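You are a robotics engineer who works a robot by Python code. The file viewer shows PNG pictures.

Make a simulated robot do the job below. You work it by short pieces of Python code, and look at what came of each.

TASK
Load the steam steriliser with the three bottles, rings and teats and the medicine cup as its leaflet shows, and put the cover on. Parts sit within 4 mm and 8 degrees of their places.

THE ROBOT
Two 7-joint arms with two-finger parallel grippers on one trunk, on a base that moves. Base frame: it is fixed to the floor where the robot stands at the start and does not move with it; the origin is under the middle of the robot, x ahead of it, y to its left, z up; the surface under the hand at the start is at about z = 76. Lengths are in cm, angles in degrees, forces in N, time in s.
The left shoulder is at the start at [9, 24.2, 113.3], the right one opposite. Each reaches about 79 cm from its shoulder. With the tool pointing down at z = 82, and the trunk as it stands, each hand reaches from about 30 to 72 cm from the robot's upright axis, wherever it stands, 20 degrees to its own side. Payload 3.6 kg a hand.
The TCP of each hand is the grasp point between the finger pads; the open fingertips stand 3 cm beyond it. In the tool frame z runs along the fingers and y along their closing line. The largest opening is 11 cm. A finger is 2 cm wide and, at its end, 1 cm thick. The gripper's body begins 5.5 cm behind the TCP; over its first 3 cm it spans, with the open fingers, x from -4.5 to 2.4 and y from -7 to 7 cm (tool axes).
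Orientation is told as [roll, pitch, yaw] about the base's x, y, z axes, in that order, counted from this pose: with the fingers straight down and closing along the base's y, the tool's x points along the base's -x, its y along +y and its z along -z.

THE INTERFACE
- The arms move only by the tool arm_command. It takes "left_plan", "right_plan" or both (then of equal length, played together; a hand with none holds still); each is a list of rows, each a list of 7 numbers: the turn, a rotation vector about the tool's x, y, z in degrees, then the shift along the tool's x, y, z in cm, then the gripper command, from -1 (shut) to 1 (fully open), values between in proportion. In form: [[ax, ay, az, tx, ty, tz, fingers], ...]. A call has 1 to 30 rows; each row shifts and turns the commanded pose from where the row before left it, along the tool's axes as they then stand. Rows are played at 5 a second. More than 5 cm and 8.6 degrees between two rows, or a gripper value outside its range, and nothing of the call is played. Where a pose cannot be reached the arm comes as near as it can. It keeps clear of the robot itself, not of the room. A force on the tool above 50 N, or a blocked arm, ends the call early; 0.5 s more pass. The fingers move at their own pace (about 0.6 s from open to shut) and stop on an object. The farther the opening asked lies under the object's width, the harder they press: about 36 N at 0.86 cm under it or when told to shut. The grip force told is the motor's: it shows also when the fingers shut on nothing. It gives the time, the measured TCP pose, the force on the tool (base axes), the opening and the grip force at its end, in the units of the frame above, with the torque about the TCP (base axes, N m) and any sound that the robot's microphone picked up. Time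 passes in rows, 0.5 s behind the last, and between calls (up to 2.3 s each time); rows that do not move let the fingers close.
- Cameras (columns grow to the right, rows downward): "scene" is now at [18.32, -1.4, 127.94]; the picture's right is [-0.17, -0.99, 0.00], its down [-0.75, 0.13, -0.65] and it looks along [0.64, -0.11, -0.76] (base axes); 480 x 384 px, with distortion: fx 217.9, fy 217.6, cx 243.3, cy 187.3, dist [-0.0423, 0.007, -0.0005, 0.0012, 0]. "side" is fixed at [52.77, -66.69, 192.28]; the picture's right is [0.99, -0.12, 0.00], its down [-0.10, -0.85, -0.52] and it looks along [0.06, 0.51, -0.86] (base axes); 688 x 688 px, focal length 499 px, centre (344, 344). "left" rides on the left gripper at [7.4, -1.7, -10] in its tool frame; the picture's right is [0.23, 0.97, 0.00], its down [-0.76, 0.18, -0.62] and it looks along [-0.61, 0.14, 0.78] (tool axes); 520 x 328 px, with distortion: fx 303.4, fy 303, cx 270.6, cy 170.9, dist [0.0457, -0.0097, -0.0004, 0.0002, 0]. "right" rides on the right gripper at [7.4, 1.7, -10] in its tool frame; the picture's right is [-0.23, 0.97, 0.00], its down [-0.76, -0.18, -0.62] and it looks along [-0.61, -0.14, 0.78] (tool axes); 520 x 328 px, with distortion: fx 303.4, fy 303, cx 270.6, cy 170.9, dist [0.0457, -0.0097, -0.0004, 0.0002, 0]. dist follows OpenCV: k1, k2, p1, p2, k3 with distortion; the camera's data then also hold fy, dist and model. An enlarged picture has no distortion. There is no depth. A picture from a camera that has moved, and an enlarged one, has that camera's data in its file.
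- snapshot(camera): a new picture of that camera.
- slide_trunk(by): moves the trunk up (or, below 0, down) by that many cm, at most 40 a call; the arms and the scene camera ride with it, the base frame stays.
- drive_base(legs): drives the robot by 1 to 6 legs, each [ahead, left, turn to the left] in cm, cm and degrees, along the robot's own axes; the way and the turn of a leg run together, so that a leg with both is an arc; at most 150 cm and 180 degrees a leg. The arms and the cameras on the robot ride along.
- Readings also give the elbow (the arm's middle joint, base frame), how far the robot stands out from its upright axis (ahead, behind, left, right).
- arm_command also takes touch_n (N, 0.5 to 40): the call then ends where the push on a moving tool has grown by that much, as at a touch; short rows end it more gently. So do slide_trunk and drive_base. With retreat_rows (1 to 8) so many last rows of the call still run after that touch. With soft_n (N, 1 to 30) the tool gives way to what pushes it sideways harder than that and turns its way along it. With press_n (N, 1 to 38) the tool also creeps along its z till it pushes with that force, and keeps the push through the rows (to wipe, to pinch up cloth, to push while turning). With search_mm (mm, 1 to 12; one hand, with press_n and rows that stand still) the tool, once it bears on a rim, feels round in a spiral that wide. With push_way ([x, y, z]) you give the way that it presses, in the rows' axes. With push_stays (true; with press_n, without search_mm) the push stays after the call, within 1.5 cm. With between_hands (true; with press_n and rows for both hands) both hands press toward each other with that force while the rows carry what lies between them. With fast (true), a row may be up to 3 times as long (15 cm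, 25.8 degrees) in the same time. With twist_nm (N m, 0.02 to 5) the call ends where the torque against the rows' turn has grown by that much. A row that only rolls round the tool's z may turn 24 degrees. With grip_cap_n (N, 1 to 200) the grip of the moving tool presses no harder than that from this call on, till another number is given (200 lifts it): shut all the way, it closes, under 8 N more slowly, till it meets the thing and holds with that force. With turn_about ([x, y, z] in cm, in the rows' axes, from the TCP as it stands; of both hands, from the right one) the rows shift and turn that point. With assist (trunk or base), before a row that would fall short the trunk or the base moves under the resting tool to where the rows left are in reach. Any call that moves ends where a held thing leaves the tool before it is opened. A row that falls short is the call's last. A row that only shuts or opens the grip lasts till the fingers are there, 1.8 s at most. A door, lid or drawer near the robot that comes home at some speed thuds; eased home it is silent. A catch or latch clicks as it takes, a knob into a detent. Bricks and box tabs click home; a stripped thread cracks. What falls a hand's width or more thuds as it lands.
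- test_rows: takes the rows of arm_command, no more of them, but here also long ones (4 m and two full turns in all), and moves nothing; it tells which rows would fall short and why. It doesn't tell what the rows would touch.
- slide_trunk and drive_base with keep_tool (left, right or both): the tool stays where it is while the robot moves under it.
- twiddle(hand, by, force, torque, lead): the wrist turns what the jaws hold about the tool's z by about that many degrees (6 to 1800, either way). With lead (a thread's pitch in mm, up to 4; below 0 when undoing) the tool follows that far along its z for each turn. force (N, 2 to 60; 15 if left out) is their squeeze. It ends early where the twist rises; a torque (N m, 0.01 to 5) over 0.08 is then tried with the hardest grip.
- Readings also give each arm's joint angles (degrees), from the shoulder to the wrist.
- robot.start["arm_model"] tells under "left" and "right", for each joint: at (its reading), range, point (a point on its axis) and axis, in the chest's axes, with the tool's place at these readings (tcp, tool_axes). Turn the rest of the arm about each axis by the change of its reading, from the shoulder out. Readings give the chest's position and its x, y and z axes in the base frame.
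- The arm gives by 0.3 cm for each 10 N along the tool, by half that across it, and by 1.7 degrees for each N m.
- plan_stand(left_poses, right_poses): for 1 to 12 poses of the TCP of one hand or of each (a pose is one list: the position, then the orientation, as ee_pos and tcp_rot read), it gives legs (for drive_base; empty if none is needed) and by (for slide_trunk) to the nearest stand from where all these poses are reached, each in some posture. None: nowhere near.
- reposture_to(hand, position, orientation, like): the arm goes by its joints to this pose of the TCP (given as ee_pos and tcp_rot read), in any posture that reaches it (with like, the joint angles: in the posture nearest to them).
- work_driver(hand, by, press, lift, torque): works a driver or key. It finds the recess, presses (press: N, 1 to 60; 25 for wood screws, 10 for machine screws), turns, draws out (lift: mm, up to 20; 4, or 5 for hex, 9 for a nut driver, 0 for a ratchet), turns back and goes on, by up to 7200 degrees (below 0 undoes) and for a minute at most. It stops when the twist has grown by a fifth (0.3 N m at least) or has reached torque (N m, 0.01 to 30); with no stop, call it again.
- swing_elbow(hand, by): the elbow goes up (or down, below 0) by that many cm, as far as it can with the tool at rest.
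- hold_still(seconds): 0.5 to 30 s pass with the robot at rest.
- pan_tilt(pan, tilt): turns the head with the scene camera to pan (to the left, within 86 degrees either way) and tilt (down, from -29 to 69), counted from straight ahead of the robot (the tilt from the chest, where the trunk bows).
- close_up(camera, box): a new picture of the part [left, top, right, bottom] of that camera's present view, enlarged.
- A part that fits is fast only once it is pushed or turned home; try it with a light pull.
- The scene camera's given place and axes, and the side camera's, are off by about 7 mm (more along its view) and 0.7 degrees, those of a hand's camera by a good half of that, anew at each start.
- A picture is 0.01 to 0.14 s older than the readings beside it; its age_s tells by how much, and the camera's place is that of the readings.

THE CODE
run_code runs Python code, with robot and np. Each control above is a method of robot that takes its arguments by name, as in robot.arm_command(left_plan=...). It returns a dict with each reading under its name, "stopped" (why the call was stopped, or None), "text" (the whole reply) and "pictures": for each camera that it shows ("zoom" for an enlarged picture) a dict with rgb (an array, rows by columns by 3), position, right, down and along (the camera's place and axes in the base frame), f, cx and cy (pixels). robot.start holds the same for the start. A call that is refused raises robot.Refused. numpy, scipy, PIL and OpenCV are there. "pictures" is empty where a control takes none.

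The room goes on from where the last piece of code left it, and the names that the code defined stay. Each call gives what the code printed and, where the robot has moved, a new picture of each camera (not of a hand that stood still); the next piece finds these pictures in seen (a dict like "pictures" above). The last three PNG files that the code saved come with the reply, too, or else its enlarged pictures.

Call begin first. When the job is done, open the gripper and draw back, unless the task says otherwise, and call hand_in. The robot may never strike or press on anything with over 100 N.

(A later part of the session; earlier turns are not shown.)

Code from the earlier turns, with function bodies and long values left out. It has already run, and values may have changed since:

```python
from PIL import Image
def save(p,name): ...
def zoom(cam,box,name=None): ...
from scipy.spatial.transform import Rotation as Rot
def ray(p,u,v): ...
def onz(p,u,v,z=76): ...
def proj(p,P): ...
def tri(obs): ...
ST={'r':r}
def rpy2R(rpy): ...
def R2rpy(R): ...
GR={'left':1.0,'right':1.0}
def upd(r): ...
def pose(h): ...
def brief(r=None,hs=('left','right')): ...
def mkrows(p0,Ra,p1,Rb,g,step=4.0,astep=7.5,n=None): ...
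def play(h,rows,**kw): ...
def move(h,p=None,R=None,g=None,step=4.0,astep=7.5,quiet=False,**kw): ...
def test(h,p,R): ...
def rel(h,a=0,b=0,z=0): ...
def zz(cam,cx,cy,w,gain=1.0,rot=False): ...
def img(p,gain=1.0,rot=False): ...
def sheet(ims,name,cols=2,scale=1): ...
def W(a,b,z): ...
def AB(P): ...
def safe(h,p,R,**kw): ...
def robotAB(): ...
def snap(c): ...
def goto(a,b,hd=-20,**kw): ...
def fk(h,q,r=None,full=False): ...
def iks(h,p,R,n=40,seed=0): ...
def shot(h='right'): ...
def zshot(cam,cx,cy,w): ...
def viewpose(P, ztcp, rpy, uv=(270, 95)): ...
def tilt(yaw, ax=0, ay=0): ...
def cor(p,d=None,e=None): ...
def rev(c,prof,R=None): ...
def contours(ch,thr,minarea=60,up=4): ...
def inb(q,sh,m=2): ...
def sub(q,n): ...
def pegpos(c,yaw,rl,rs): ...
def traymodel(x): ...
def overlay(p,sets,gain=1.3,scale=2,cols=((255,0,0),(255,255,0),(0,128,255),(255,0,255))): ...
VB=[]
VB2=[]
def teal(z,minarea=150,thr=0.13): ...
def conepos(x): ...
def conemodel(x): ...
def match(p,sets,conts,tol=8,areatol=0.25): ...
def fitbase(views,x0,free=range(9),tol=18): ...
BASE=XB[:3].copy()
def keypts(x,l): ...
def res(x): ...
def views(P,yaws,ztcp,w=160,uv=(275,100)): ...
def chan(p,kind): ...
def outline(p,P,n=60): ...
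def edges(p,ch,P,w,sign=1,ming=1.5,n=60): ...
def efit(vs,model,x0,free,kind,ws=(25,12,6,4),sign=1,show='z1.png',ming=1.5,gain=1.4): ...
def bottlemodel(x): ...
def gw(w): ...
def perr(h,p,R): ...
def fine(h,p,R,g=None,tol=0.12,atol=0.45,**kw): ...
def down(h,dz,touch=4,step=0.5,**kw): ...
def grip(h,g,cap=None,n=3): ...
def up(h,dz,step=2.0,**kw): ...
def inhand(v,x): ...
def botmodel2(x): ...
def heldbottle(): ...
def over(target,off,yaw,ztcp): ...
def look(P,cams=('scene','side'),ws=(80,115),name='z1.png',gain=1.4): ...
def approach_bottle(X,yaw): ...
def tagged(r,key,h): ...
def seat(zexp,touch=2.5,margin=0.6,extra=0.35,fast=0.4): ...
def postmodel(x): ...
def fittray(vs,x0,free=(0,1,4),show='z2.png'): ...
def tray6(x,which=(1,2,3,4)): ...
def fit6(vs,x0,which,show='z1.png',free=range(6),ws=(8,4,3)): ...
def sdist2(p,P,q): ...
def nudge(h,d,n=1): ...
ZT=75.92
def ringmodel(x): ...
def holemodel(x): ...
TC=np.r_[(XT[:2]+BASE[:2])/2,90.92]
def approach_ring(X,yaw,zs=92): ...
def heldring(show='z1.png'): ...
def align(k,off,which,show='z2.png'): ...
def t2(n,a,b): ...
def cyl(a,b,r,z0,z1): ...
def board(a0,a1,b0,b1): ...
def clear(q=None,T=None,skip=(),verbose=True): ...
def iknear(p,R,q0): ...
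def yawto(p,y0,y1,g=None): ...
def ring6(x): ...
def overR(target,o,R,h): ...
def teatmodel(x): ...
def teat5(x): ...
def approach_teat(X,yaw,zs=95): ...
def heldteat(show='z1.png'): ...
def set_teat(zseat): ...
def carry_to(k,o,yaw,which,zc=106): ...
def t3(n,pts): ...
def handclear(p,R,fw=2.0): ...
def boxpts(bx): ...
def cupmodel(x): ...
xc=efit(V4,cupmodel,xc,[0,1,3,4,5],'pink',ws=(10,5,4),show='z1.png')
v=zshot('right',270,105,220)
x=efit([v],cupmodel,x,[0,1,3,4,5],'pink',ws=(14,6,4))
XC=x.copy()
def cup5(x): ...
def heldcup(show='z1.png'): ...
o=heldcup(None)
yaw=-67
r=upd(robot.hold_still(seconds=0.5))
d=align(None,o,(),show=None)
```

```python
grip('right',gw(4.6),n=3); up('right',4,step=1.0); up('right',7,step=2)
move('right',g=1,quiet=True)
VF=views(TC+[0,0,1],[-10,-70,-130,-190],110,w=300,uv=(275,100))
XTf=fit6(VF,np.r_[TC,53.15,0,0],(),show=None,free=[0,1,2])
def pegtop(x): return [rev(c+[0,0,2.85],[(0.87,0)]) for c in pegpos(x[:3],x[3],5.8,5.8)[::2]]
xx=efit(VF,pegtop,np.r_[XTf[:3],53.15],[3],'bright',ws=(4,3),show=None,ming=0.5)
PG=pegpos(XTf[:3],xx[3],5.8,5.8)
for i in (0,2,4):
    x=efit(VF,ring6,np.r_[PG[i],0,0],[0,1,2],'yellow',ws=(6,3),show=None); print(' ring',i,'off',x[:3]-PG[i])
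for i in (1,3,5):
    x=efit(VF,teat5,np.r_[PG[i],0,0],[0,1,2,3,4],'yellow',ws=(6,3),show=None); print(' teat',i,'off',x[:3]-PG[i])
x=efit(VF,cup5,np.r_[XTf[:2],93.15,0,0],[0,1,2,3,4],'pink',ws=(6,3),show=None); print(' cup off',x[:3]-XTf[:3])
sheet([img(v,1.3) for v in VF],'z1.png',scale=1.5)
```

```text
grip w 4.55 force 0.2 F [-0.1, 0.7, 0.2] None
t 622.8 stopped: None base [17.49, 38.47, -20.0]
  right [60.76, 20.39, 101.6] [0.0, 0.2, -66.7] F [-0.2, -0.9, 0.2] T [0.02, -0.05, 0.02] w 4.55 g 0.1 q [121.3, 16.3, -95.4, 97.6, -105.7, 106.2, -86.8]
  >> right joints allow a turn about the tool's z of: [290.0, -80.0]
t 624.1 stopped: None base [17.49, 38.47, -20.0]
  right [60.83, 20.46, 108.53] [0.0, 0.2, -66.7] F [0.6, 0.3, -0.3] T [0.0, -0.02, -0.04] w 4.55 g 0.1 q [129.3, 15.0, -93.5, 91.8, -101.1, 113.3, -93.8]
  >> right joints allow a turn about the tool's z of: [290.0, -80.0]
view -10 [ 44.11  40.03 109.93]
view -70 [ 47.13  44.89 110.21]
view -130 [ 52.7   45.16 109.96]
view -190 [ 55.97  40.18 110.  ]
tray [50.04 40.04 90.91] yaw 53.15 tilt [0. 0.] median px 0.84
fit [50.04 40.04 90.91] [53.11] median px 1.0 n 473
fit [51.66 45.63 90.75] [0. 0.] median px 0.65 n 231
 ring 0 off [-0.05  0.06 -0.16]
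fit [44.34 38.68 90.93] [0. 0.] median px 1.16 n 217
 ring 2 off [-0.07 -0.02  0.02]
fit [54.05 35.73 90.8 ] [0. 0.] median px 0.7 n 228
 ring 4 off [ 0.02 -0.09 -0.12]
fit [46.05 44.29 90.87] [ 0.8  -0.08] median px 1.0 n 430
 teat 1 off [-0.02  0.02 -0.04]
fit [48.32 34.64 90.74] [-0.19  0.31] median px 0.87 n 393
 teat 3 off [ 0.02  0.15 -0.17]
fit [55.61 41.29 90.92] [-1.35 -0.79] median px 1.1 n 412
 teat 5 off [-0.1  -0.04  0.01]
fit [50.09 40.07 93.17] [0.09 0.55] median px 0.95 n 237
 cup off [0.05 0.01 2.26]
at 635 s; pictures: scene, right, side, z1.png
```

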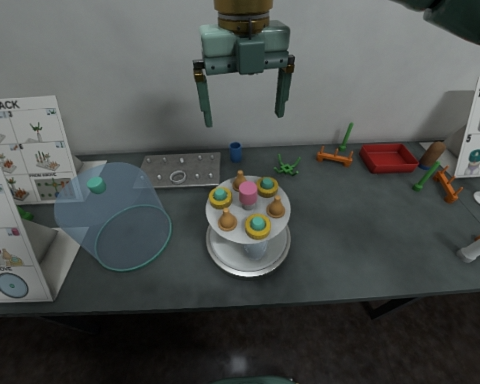

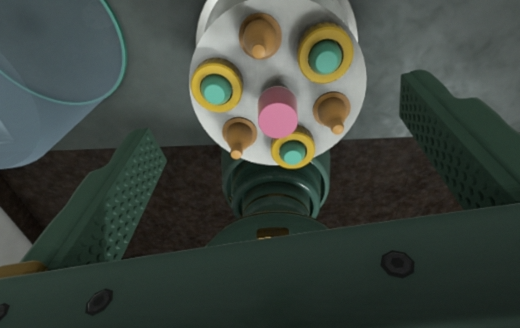

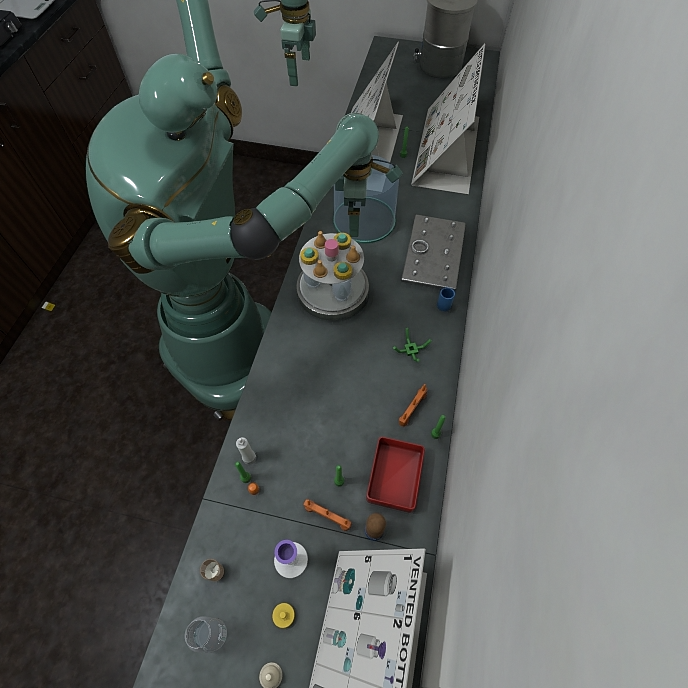

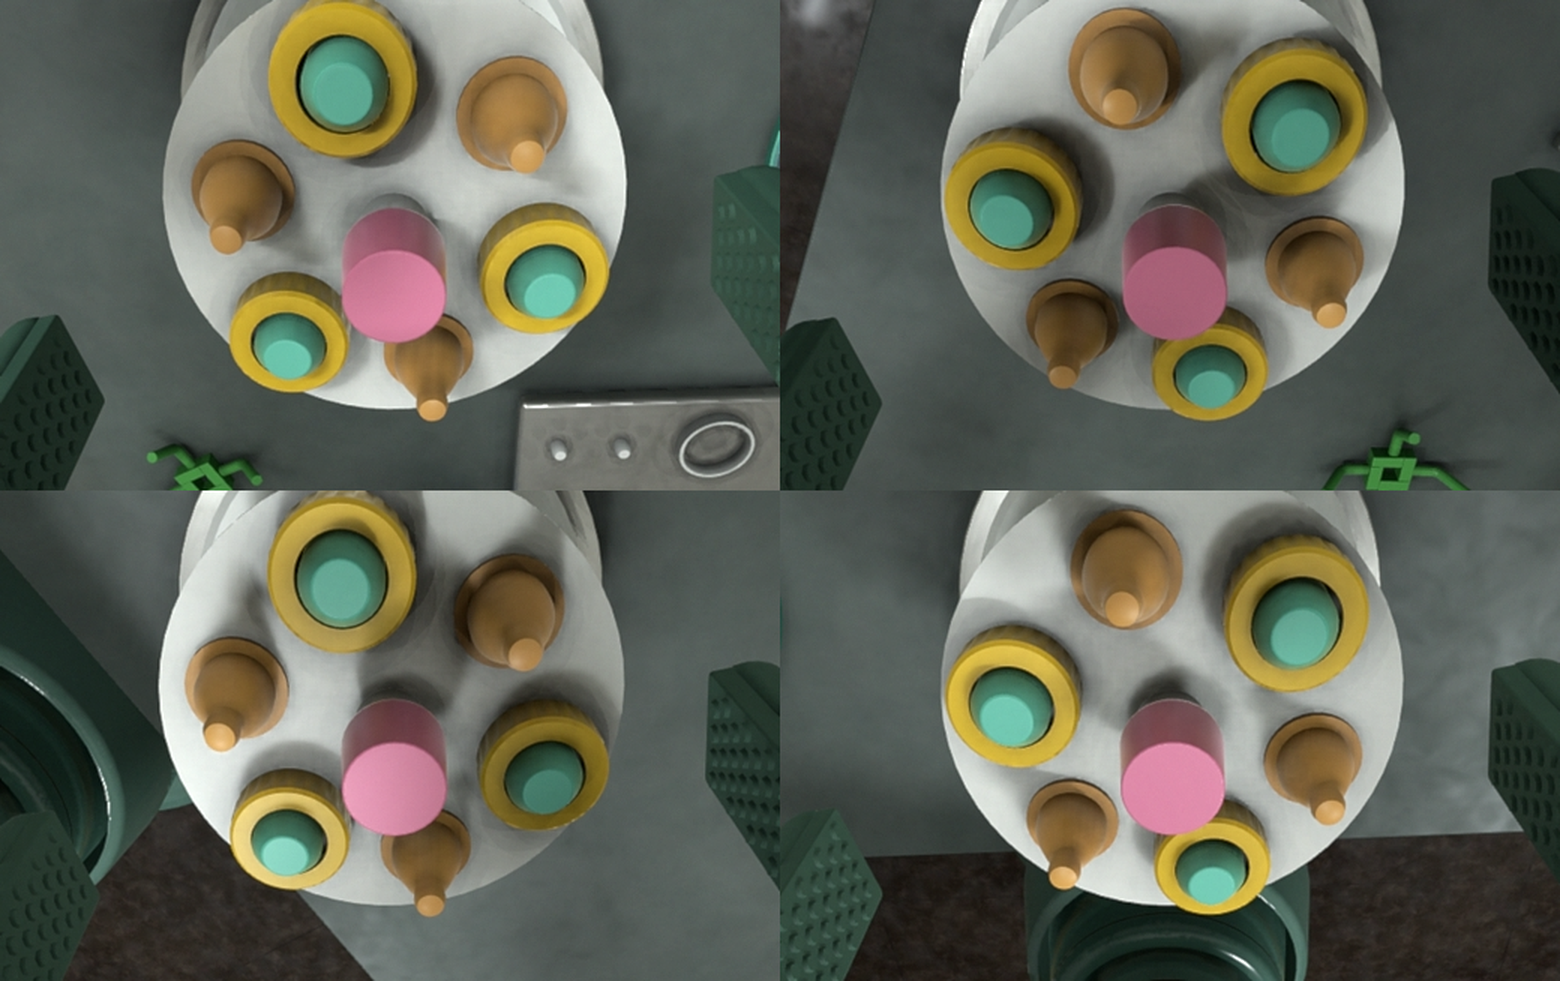

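```python
yawto(W(48,38,110),-190,-40)
r=upd(robot.slide_trunk(by=10))
goto(5,68); print(AB(pose('right')[0]))
CV=W(52.9,69.9,86)
VCV=views(CV,[-20,-90,-160],114,w=340,uv=(275,105))
sheet([img(v,1.3) for v in VCV],'z1.png',scale=1.5)
def stepmodel(x): return [rev(x[:3],[(x[3],0)])]
vb=[v[1] for v in VB+VB2]
for r0,z0 in [(8.9,80.07),(9.25,79.7),(10.4,78.7)]:
    x=efit(vb,stepmodel,np.r_[BASE[:2],z0,r0],[2,3],'bright',ws=(3,2),sign=0,show=None,ming=0.6)
Image.fromarray(overlay(vb[0],[rev(BASE,[(8.9,0)]),rev(BASE,[(9.25,-0.35)]),rev(BASE,[(10.4,-1.3)])],gain=1.2,scale=3)).save('z2.png')
```

```text
drive [ 1.7 25.9  0. ] -> (array([ 5.39, 67.72]), -19.7) None
[ 49.58  63.52 119.91]
view -20 [ 41.65  71.88 114.02]
view -90 [ 50.83  81.13 113.96]
-160 right hand would fall short: row 9, 10 (row 9: joint 2 at its end (1 is at the shoulder); short by 1.4 cm and 7.0 degrees; no clear posture reaches the last pose from here; it does with the base 10.0 cm ahead and 0.0 to the left; it does with the tool turned by [27.0, -13.0, 0.0] degrees about the base axes; with assist the robot looks for a place from which the rows are in reach)
fit [50.08 40.07 80.26] [8.9] median px 0.48 n 346
fit [50.08 40.07 79.66] [9.28] median px 0.49 n 355
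fit [50.08 40.07 79.19] [10.24] median px 0.35 n 331
at 649 s; pictures: scene, right, left, side, z1.png, z2.png
```

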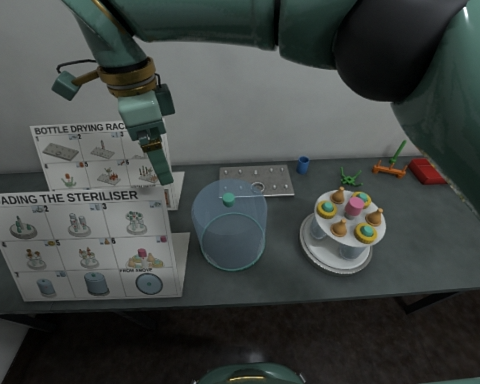

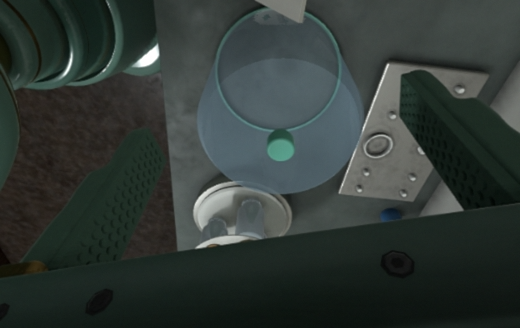

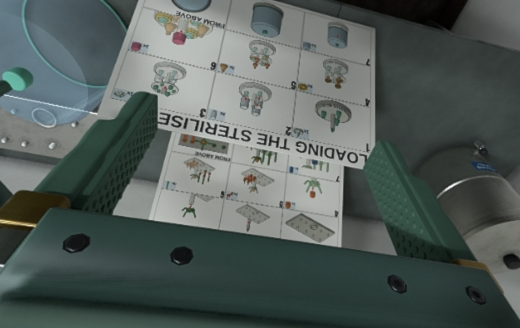

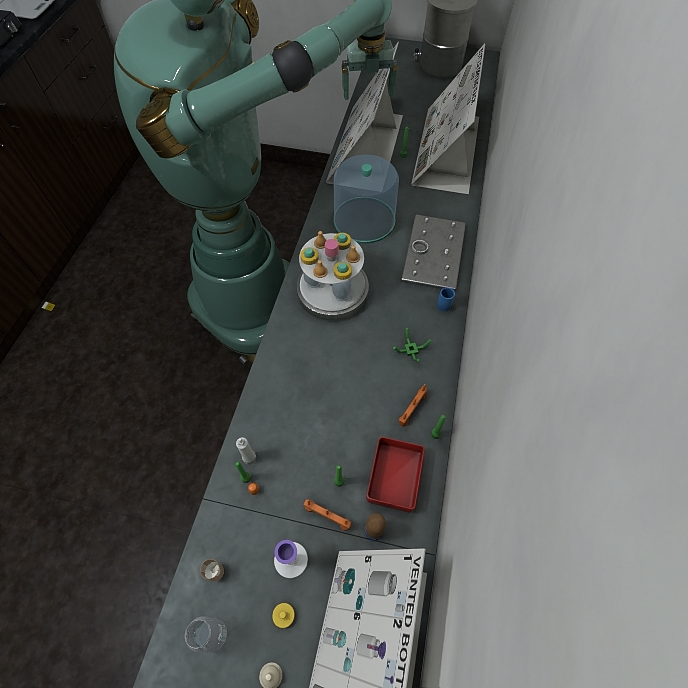

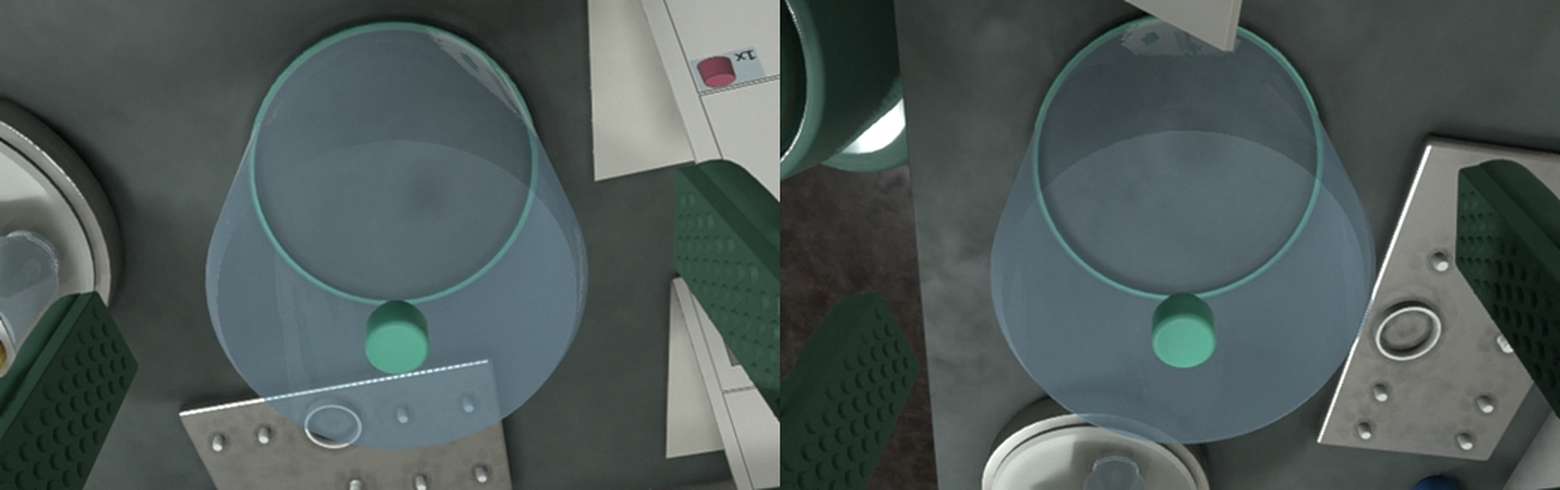

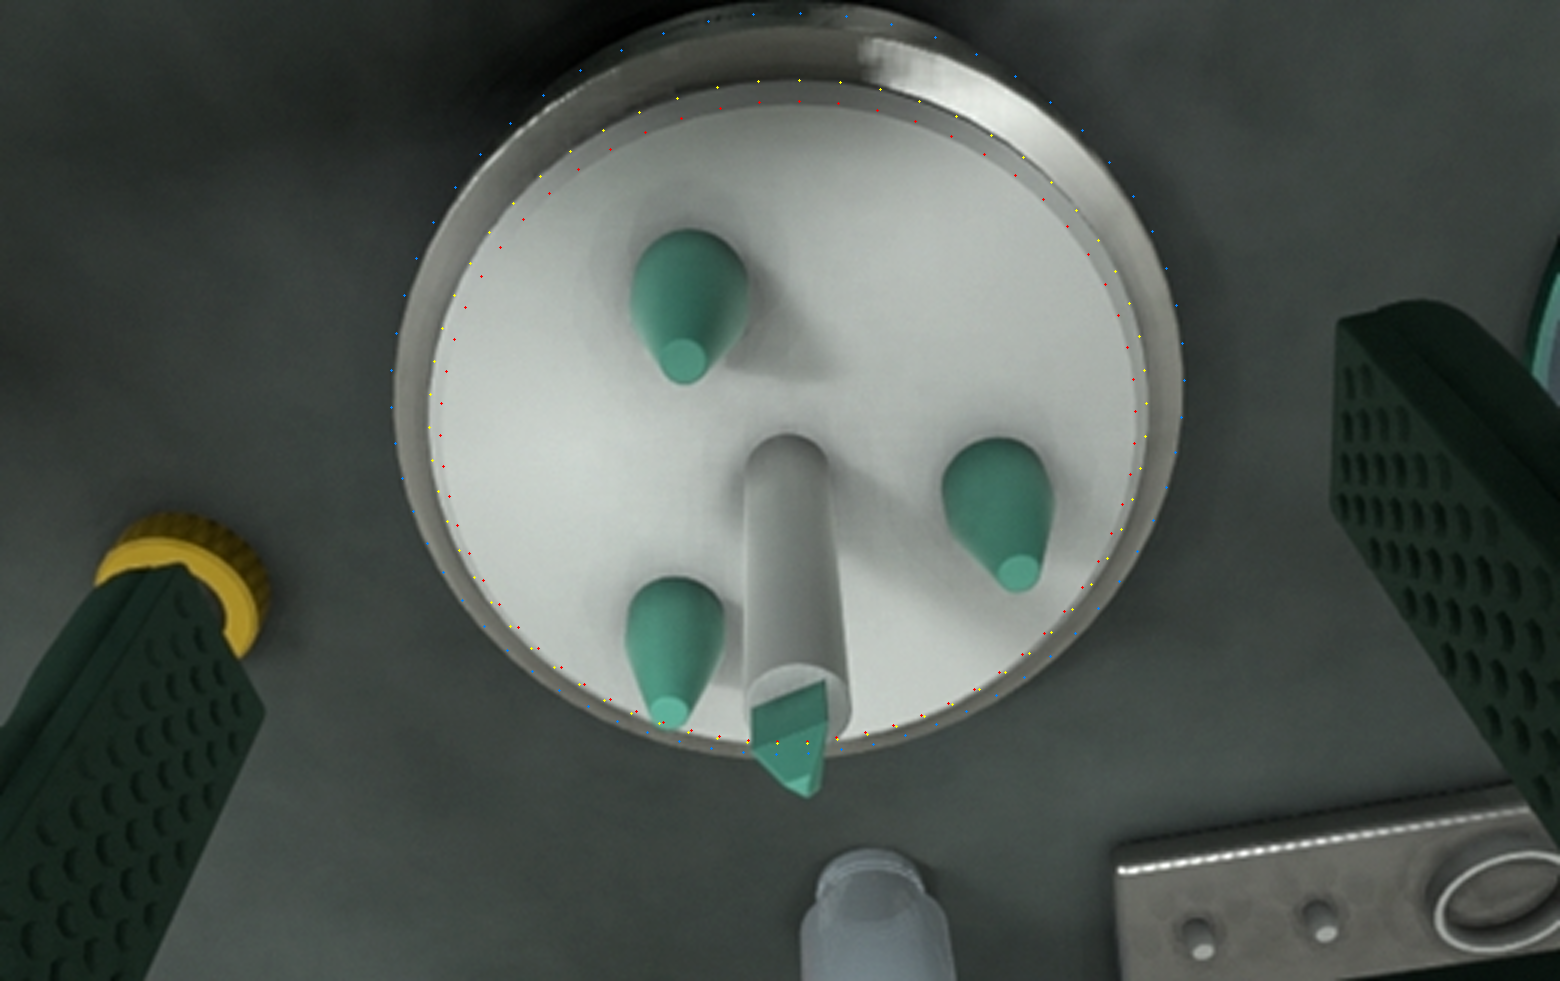

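```python
KN=W(52.9,69.9,96.5)
VKN=views(KN,[-70,-10],110,w=120,uv=(275,90))
def knobmodel(x): return [rev(x[:3],[(x[3],-x[4]),(x[3],-0.3),(x[3]-0.3,0)])]
xk=efit(VCV+VKN,knobmodel,np.r_[W(52.9,69.9,97.8),1.5,2.6],[0,1,2],'teal',ws=(14,8),show=None)
xk=efit(VCV+VKN,knobmodel,xk,[0,1,2,3,4],'teal',ws=(6,4,3),show='z1.png')
def rimmodel(x): return [rev(x[:3],[(x[3],0),(x[3],x[4])])]
xrim=efit(VCV,rimmodel,np.r_[xk[:2],ZT,9.9,0.5],[0,1,3],'teal',ws=(6,4,3),show=None)
xin=efit(VCV,holemodel,np.r_[xrim[:2],ZT+0.3,9.5],[0,1,3],'teal',ws=(4,3),sign=-1,show='z2.png')
```

```text
view -70 [ 51.48  72.23 110.07]
view -10 [ 49.98  69.62 109.81]
fit [53.39 70.12 96.8 ] [1.5 2.6] median px 1.66 n 210
fit [53.41 70.1  96.78] [1.47 1.9 ] median px 0.5 n 206
fit [53.44 70.08 75.92] [9.95 0.5 ] median px 0.26 n 112
fit [53.32 70.13 76.22] [9.45] median px 0.5 n 115
at 654 s; pictures: scene, right, side, z1.png, z2.png
```

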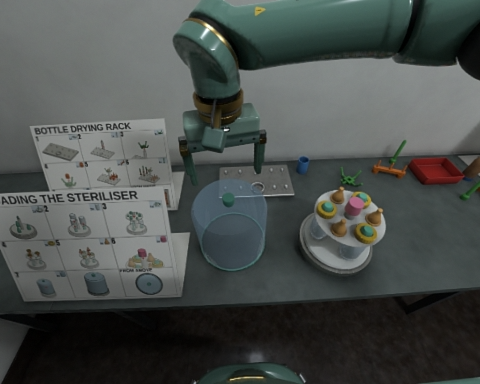

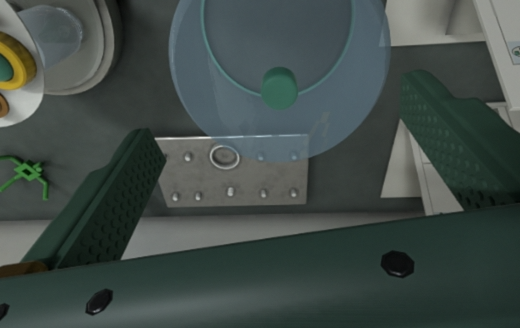

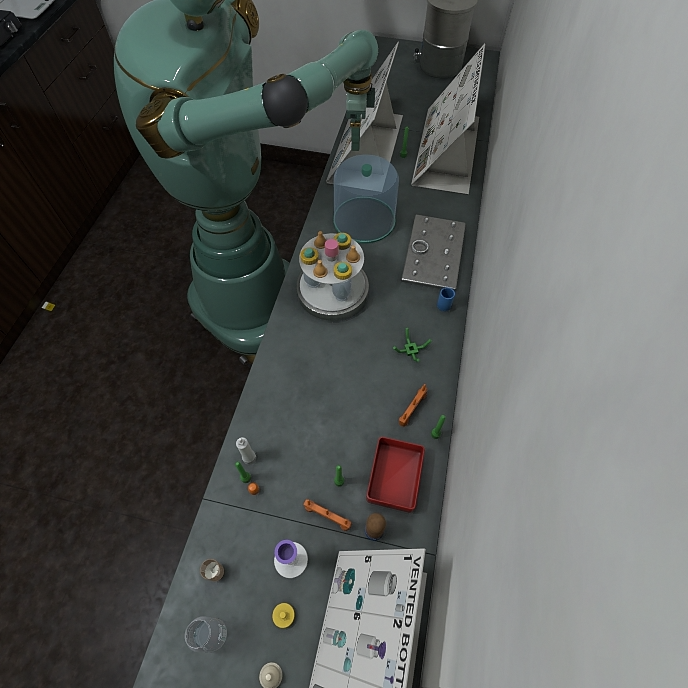

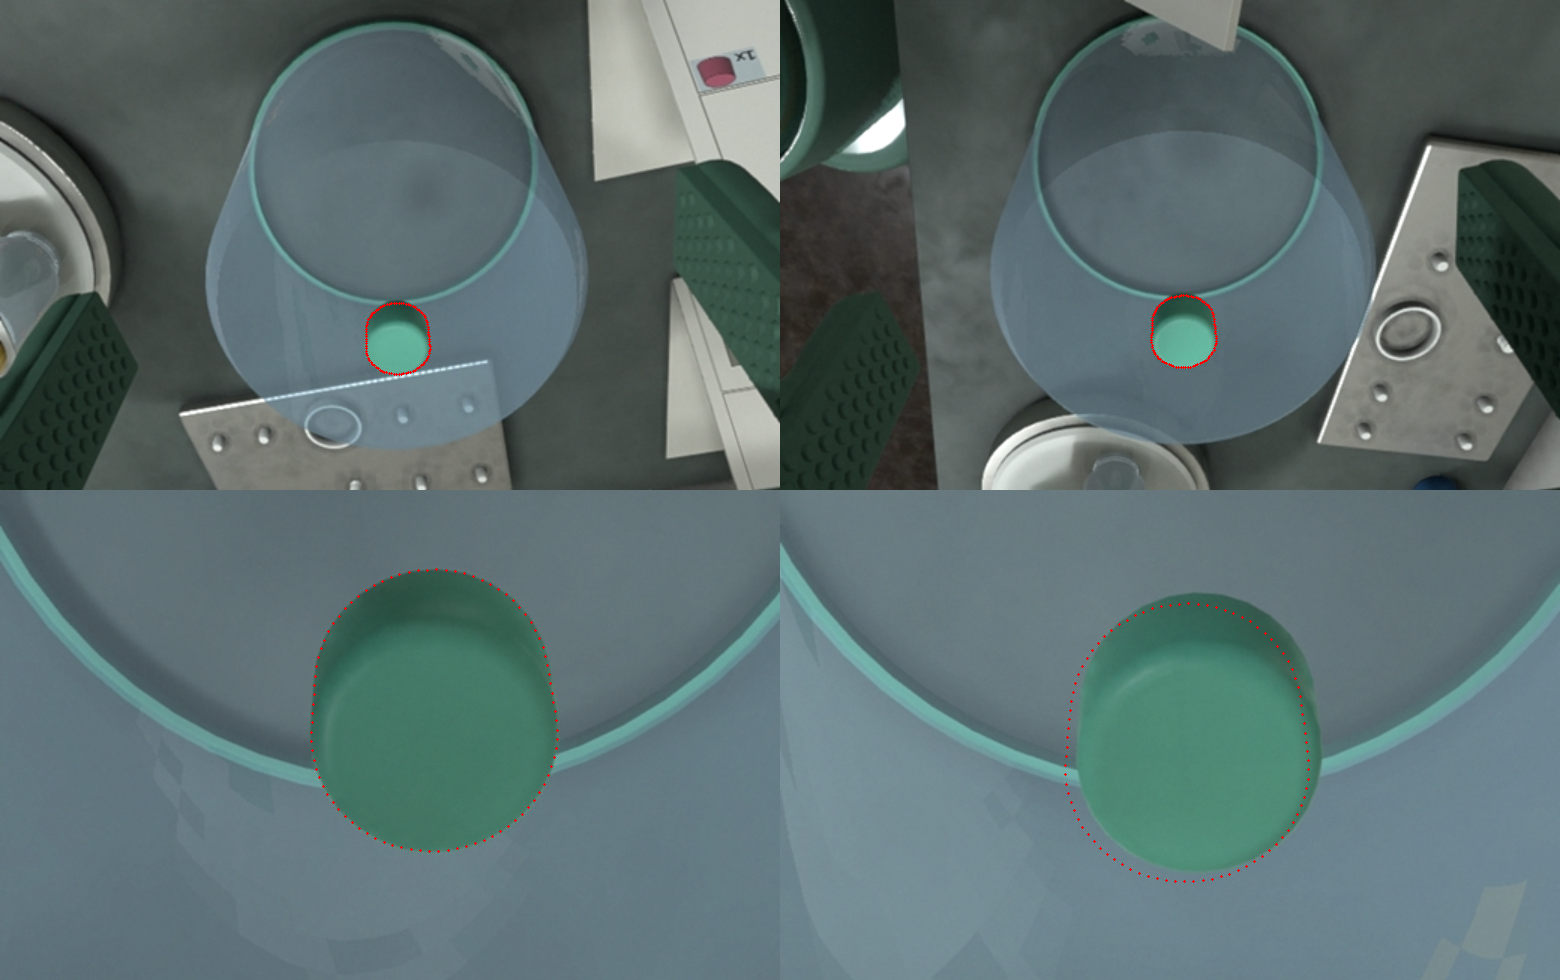

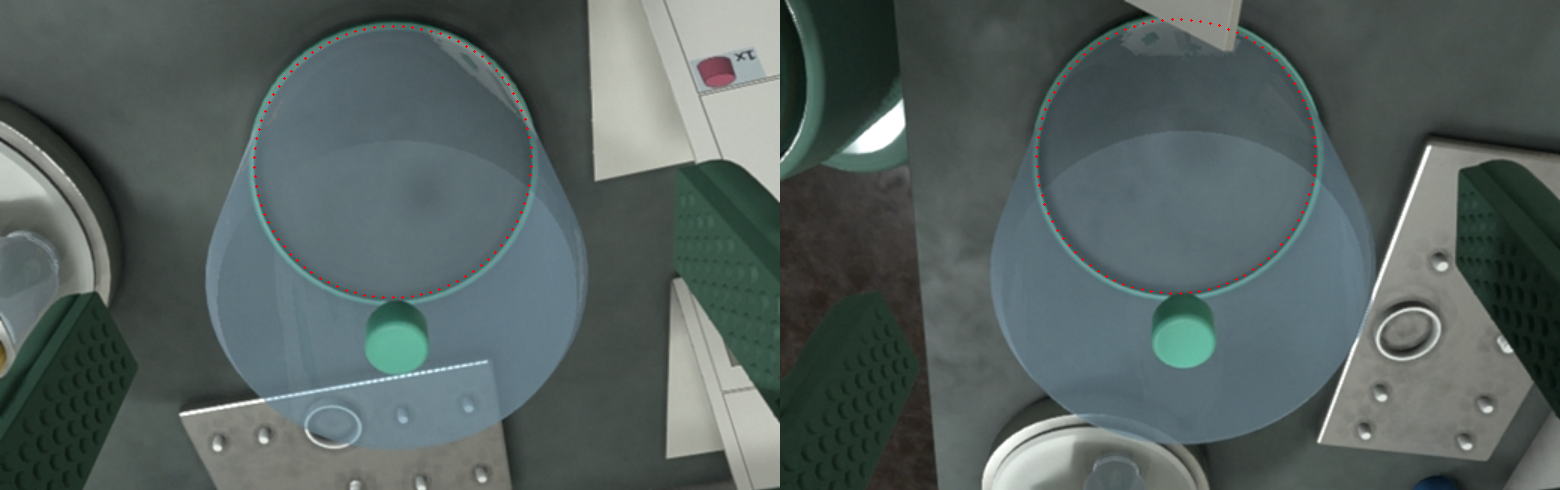

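```python
XK=xk.copy(); CC=(xk[:2]+xrim[:2])/2
yaw=-25
safe('right',[CC[0],CC[1],106],[0,0,yaw],g=gw(4.8),step=2,quiet=True)
fine('right',[CC[0],CC[1],102],[0,0,yaw],step=1.5)
v=zshot('right',270,100,200); x=efit([v],knobmodel,XK,[0,1,2],'teal',ws=(14,6,4),show=None); o=inhand(v,x); print('knob top in tool',o)
play('right',[[0,0,0,float(o[0]),float(o[1]),0,GR['right']]])
r=down('right',3.2,touch=2.5,step=0.25)
if not r['stopped']: r=down('right',1.5,touch=2,step=0.06)
upd(robot.hold_still(seconds=0.5)); print('z',pose('right')[0][2])
if r['stopped']: play('right',[[0,0,0,0,0,-0.2,GR['right']]])
upd(robot.hold_still(seconds=0.5))
v=zshot('right',270,110,200); x=efit([v],knobmodel,x,[0,1,2],'teal',ws=(14,6,4),show='z1.png'); o=inhand(v,x); print('knob top in tool',o)
v0=zshot('right',270,100,520)
x0_=efit([v0],rimmodel,xrim,[0,1],'teal',ws=(5,3),show='z2.png'); print('rim in tool',inhand(v0,x0_))
```

```text
at [ 53.44  70.18 101.88] [0.1, -0.1, -25.2] err [-0.05 -0.08  0.12] [-0.05  0.13  0.2 ] w 5.25
fit [53.24 70.1  96.66] [1.47 1.9 ] median px 0.24 n 60
knob top in tool [ 0.08 -0.19  5.27]
down 3.2 -> [53.24 70.01 98.71] F [1.0, -0.3, -0.3] stopped: None
down 1.5 -> [53.4  70.11 97.32] F [0.3, 0.6, 1.6] stopped: stopped in row 25 (right hand): the force on the tool changed by as much as was asked; the commanded pose now lies on the row's line, as far along as the tool got
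z 97.32
fit [53.38 70.11 96.74] [1.47 1.9 ] median px 0.31 n 51
knob top in tool [ 0.05 -0.08  0.8 ]
fit [53.35 70.1  75.92] [9.95 0.5 ] median px 0.62 n 24
rim in tool [ 0.1  -0.14 21.62]
at 673 s; pictures: scene, right, side, z1.png, z2.png
```

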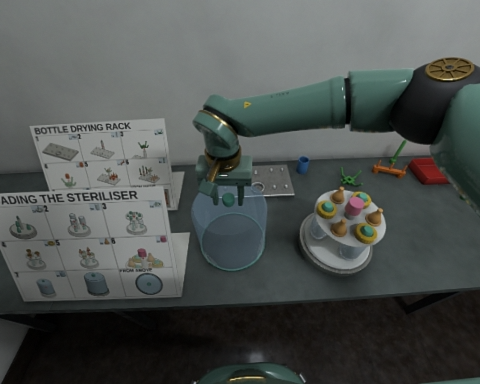

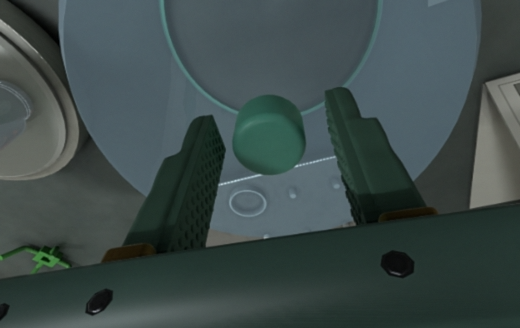

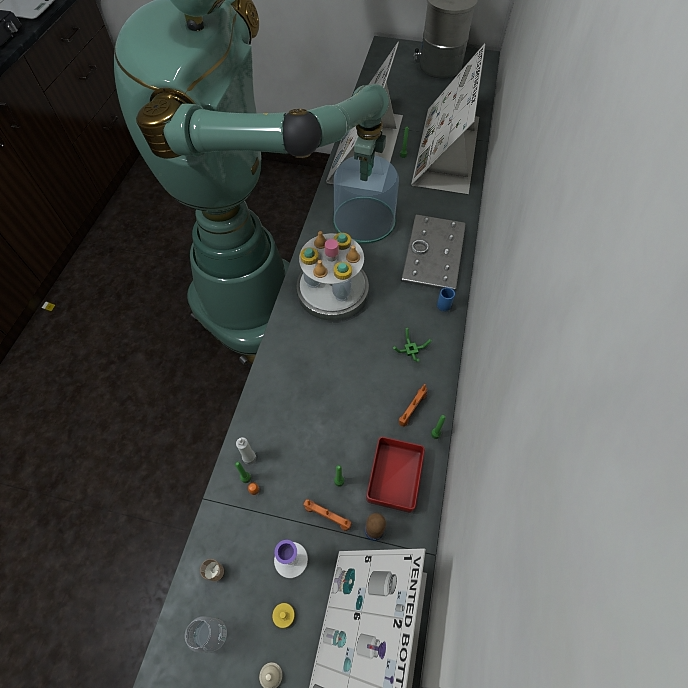

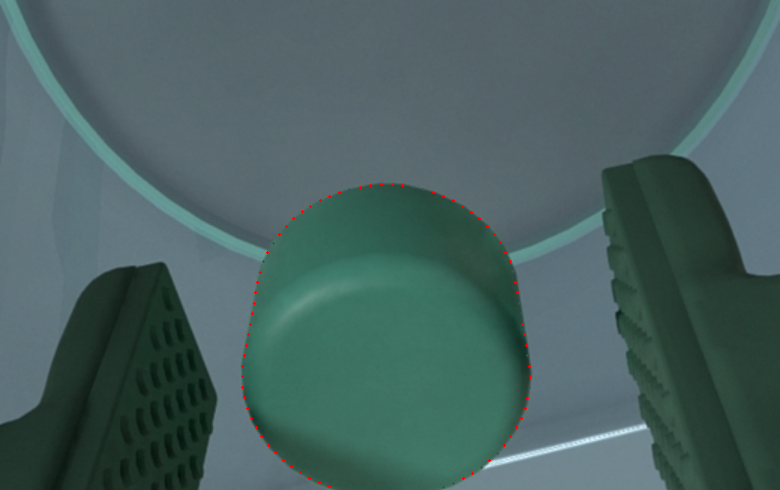

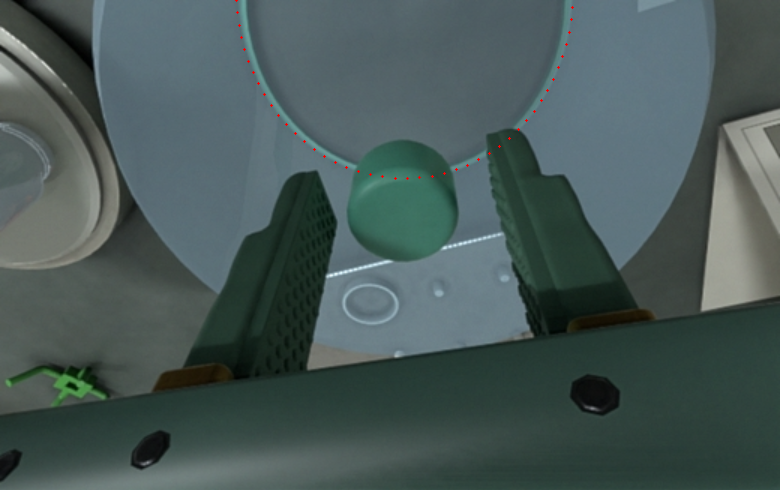

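```python
play('right',[[0,0,0,0.05,-0.08,0,GR['right']]])
grip('right',-1,cap=25,n=4)
up('right',3,step=0.5); r=upd(robot.hold_still(seconds=1.5)); brief(r,('right',))
def rimfit(show='z1.png',guess=(0.05,0,21.6)):
    v=zshot('right',270,50,260); tp,R=v['T']
    x=efit([v],rimmodel,np.r_[tp+R@np.array(guess),xrim[3:]],[0,1],'teal',ws=(8,5,3),show=show); o=inhand(v,x); print('rim in tool',o,'rim - tcp (base)',x[:3]-tp); return o,v,x
orim,v,x=rimfit()
v=zshot('right',270,110,200); x=efit([v],knobmodel,np.r_[v['T'][0]+[0,0,-0.8],XK[3:]],[0,1,2],'teal',ws=(8,4),show=None); print('knob top in tool',inhand(v,x))
print(test('right',pose('right')[0]+[0,0,21.5],pose('right')[1]))
```

```text
grip w 2.92 force 24.1 F [0.0, 0.6, 0.1] None
t 676.9 stopped: None base [28.22, 61.76, -19.7]
  right [73.99, 47.31, 100.53] [0.1, -0.1, -25.2] F [-0.2, -0.2, -1.8] T [0.03, 0.0, 0.01] w 2.92 g 23.9 q [108.3, 4.6, -107.9, 81.3, -102.4, 89.4, -127.9]
  >> right joints allow a turn about the tool's z of: [320.0, -40.0]
t 678.4 stopped: None base [28.22, 61.76, -19.7]
  right [73.98, 47.31, 100.48] [0.1, 0.0, -25.2] F [0.4, 0.0, -2.7] T [0.01, -0.02, -0.01] w 2.92 g 23.9 q [108.3, 4.6, -108.0, 81.3, -102.4, 89.4, -127.9]
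fit [53.22 69.95 78.88] [9.95 0.5 ] median px 1.08 n 24
rim in tool [ 0.08 -0.08 21.6 ] rim - tcp (base) [ -0.09  -0.02 -21.6 ]
fit [53.32 70.   99.73] [1.47 1.9 ] median px 0.58 n 48
knob top in tool [-0.02 -0.    0.75]
every row is in reach
at 678 s; pictures: scene, right, side, z1.png
```

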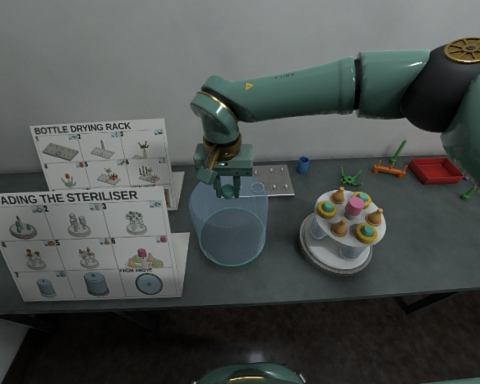

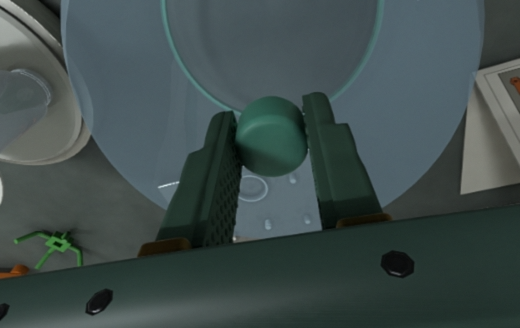

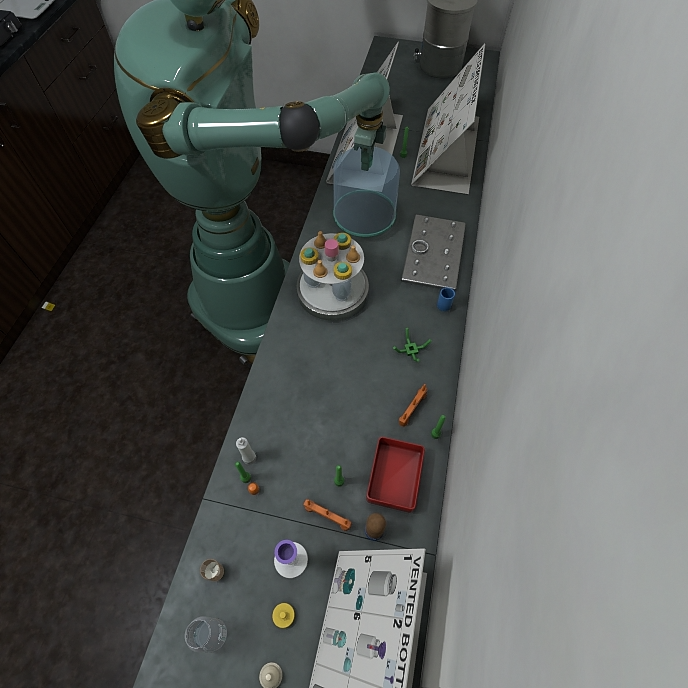

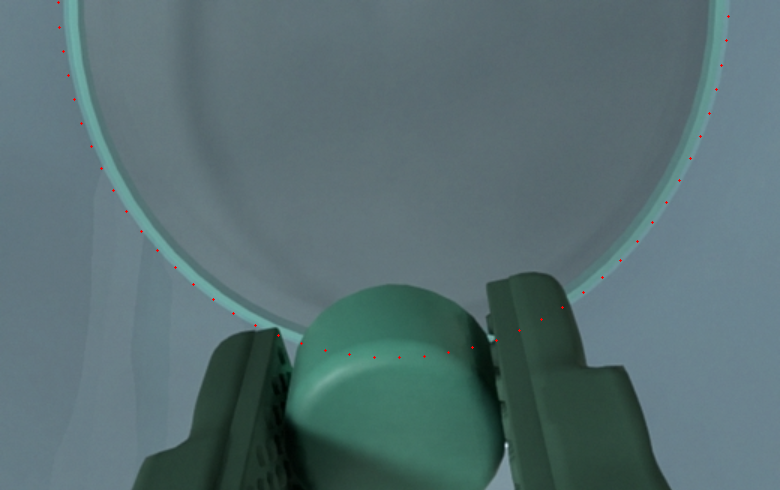

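```python
up('right',21.5,step=1.0)
safe('right',[TC[0],TC[1],122],[0,0,-25],step=1.0,quiet=True)
fine('right',[TC[0],TC[1],119.2],[0,0,-25],step=0.7)
def rimfit(show='z1.png',guess=(0.05,0,21.6),z=None):
    v=zshot('right',270,60,300); tp,R=v['T']
    x=efit([v],rimmodel,np.r_[tp+R@np.array(guess),9.88,0.5],[0,1,3],'teal',ws=(6,4,3),show=show); o=inhand(v,x); print('rim in tool',o,'rim - tcp (base)',x[:3]-tp); return o,v,x
orim,v,x=rimfit()
p=shot('scene'); u,w=proj(p,TC+[0,0,8])[0]; a=zshot('scene',u,w,200)
p=shot('side'); u,w=proj(p,TC+[0,0,8])[0]; b=zshot('side',u,w,170)
sheet([img(a,1.4),img(b,1.3)],'z2.png')
```

```text
t 683.3 stopped: None base [28.22, 61.76, -19.7]
  right [73.89, 47.57, 122.04] [0.1, 0.0, -25.2] F [-0.2, 1.5, -1.6] T [0.02, -0.01, 0.03] w 2.92 g 24.5 q [131.0, 1.8, -103.3, 67.6, -91.8, 113.5, -149.3]
  >> right joints allow a turn about the tool's z of: [320.0, -20.0]
at [ 50.13  40.33 119.13] [-0.2, -0.2, -24.9] err [-0.15 -0.27  0.07] [ 0.27  0.1  -0.1 ] w 2.92
fit [50.32 40.08 97.52] [9.83 0.5 ] median px 0.26 n 25
rim in tool [-0.12 -0.1  21.6 ] rim - tcp (base) [  0.09  -0.26 -21.6 ]
at 694 s; pictures: scene, right, side, z1.png, z2.png
```

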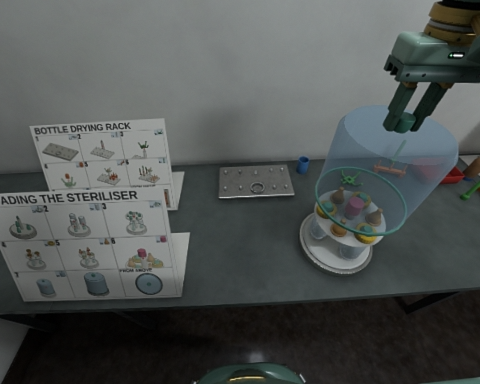

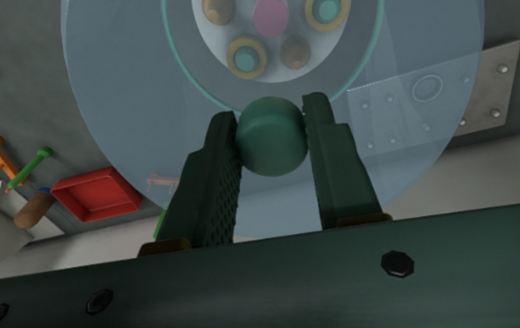

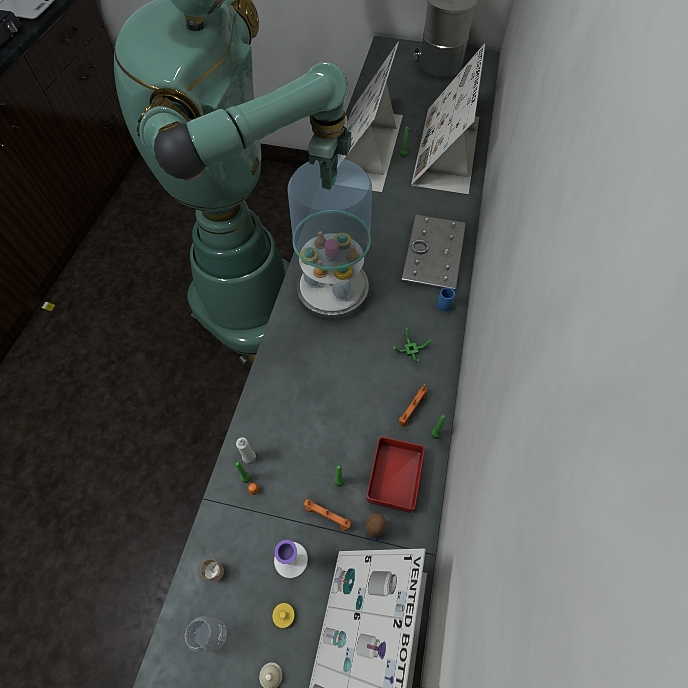

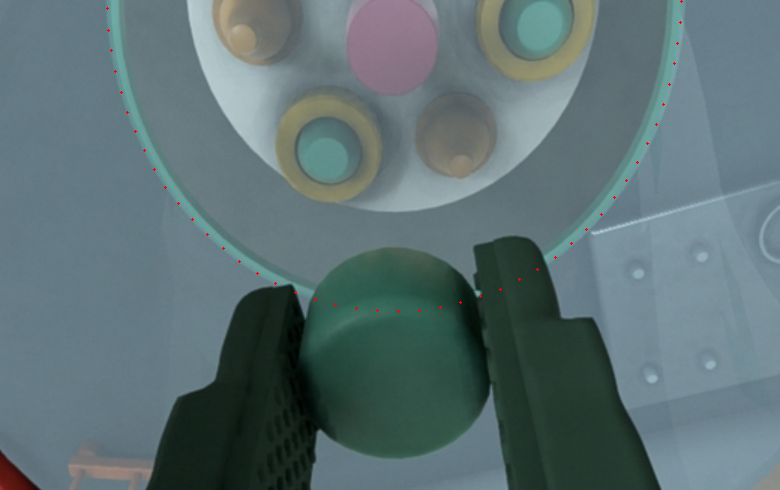

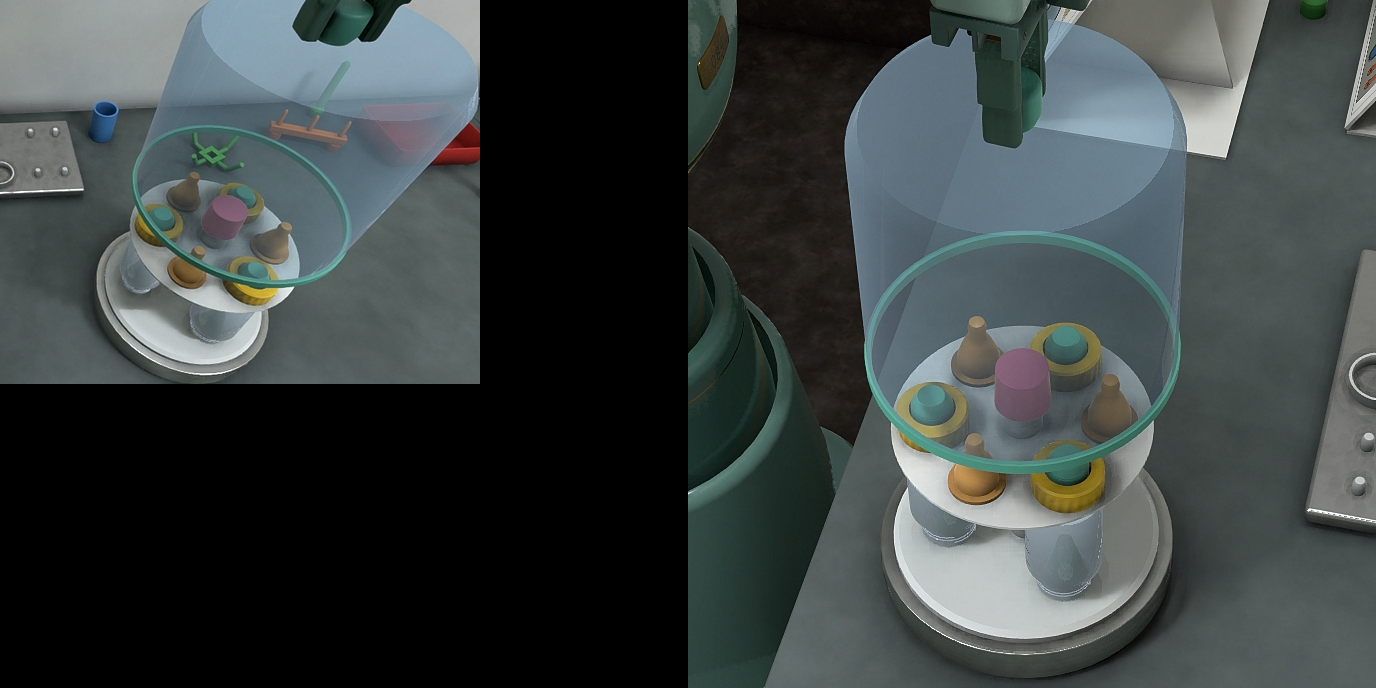

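```python
r=down('right',5.8,touch=2.5,step=0.3); upd(robot.hold_still(seconds=0.6))
def cmp_tray():
    orim,v,x=rimfit(); zr=x[2]
    xt=efit([v],holemodel,np.r_[TC,8.59],[0,1],'bright',ws=(6,4,3),show=None,ming=1.0)
    print('hand cam: tray - rim',xt[:2]-x[:2])
    p=shot('side'); u,w=proj(p,TC+[0,0,-2])[0]; b=zshot('side',u,w,115)
    xs=efit([b],holemodel,np.r_[TC+[0,0,0],8.59],[0,1],'bright',ws=(25,12,6,3),show=None)
    xs=efit([b],holemodel,xs,[0,1,3],'bright',ws=(4,3),show=None)
    xr_=efit([b],rimmodel,np.r_[xs[:2],zr,9.85,0.5],[0,1],'teal',ws=(8,5,3),show=None)
    xr_=efit([b],rimmodel,xr_,[0,1,3,4],'teal',ws=(3,3),show='z2.png',gain=1.2)
    print('side cam: tray - rim',xs[:2]-xr_[:2]); return xt[:2]-x[:2],xs[:2]-xr_[:2],xs
dh,ds,XS=cmp_tray()
```

```text
down 5.8 -> [ 50.1   40.29 113.46] F [-0.7, 0.2, -1.1] stopped: None
fit [50.38 40.07 91.74] [9.84 0.5 ] median px 0.2 n 25
rim in tool [-0.13 -0.09 21.6 ] rim - tcp (base) [  0.14  -0.22 -21.6 ]
fit [50.08 40.12 90.92] [8.59] median px 0.29 n 30
hand cam: tray - rim [-0.26  0.15]
fit [49.29 40.25 90.92] [8.59] median px 0.52 n 50
fit [49.28 40.24 90.92] [8.61] median px 0.26 n 51
fit [49.37 40.37 91.74] [9.85 0.5 ] median px 0.82 n 60
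fit [49.39 40.44 91.74] [9.92 0.55] median px 0.37 n 60
side cam: tray - rim [-0.17 -0.15]
at 699 s; pictures: scene, right, side, z1.png, z2.png
```

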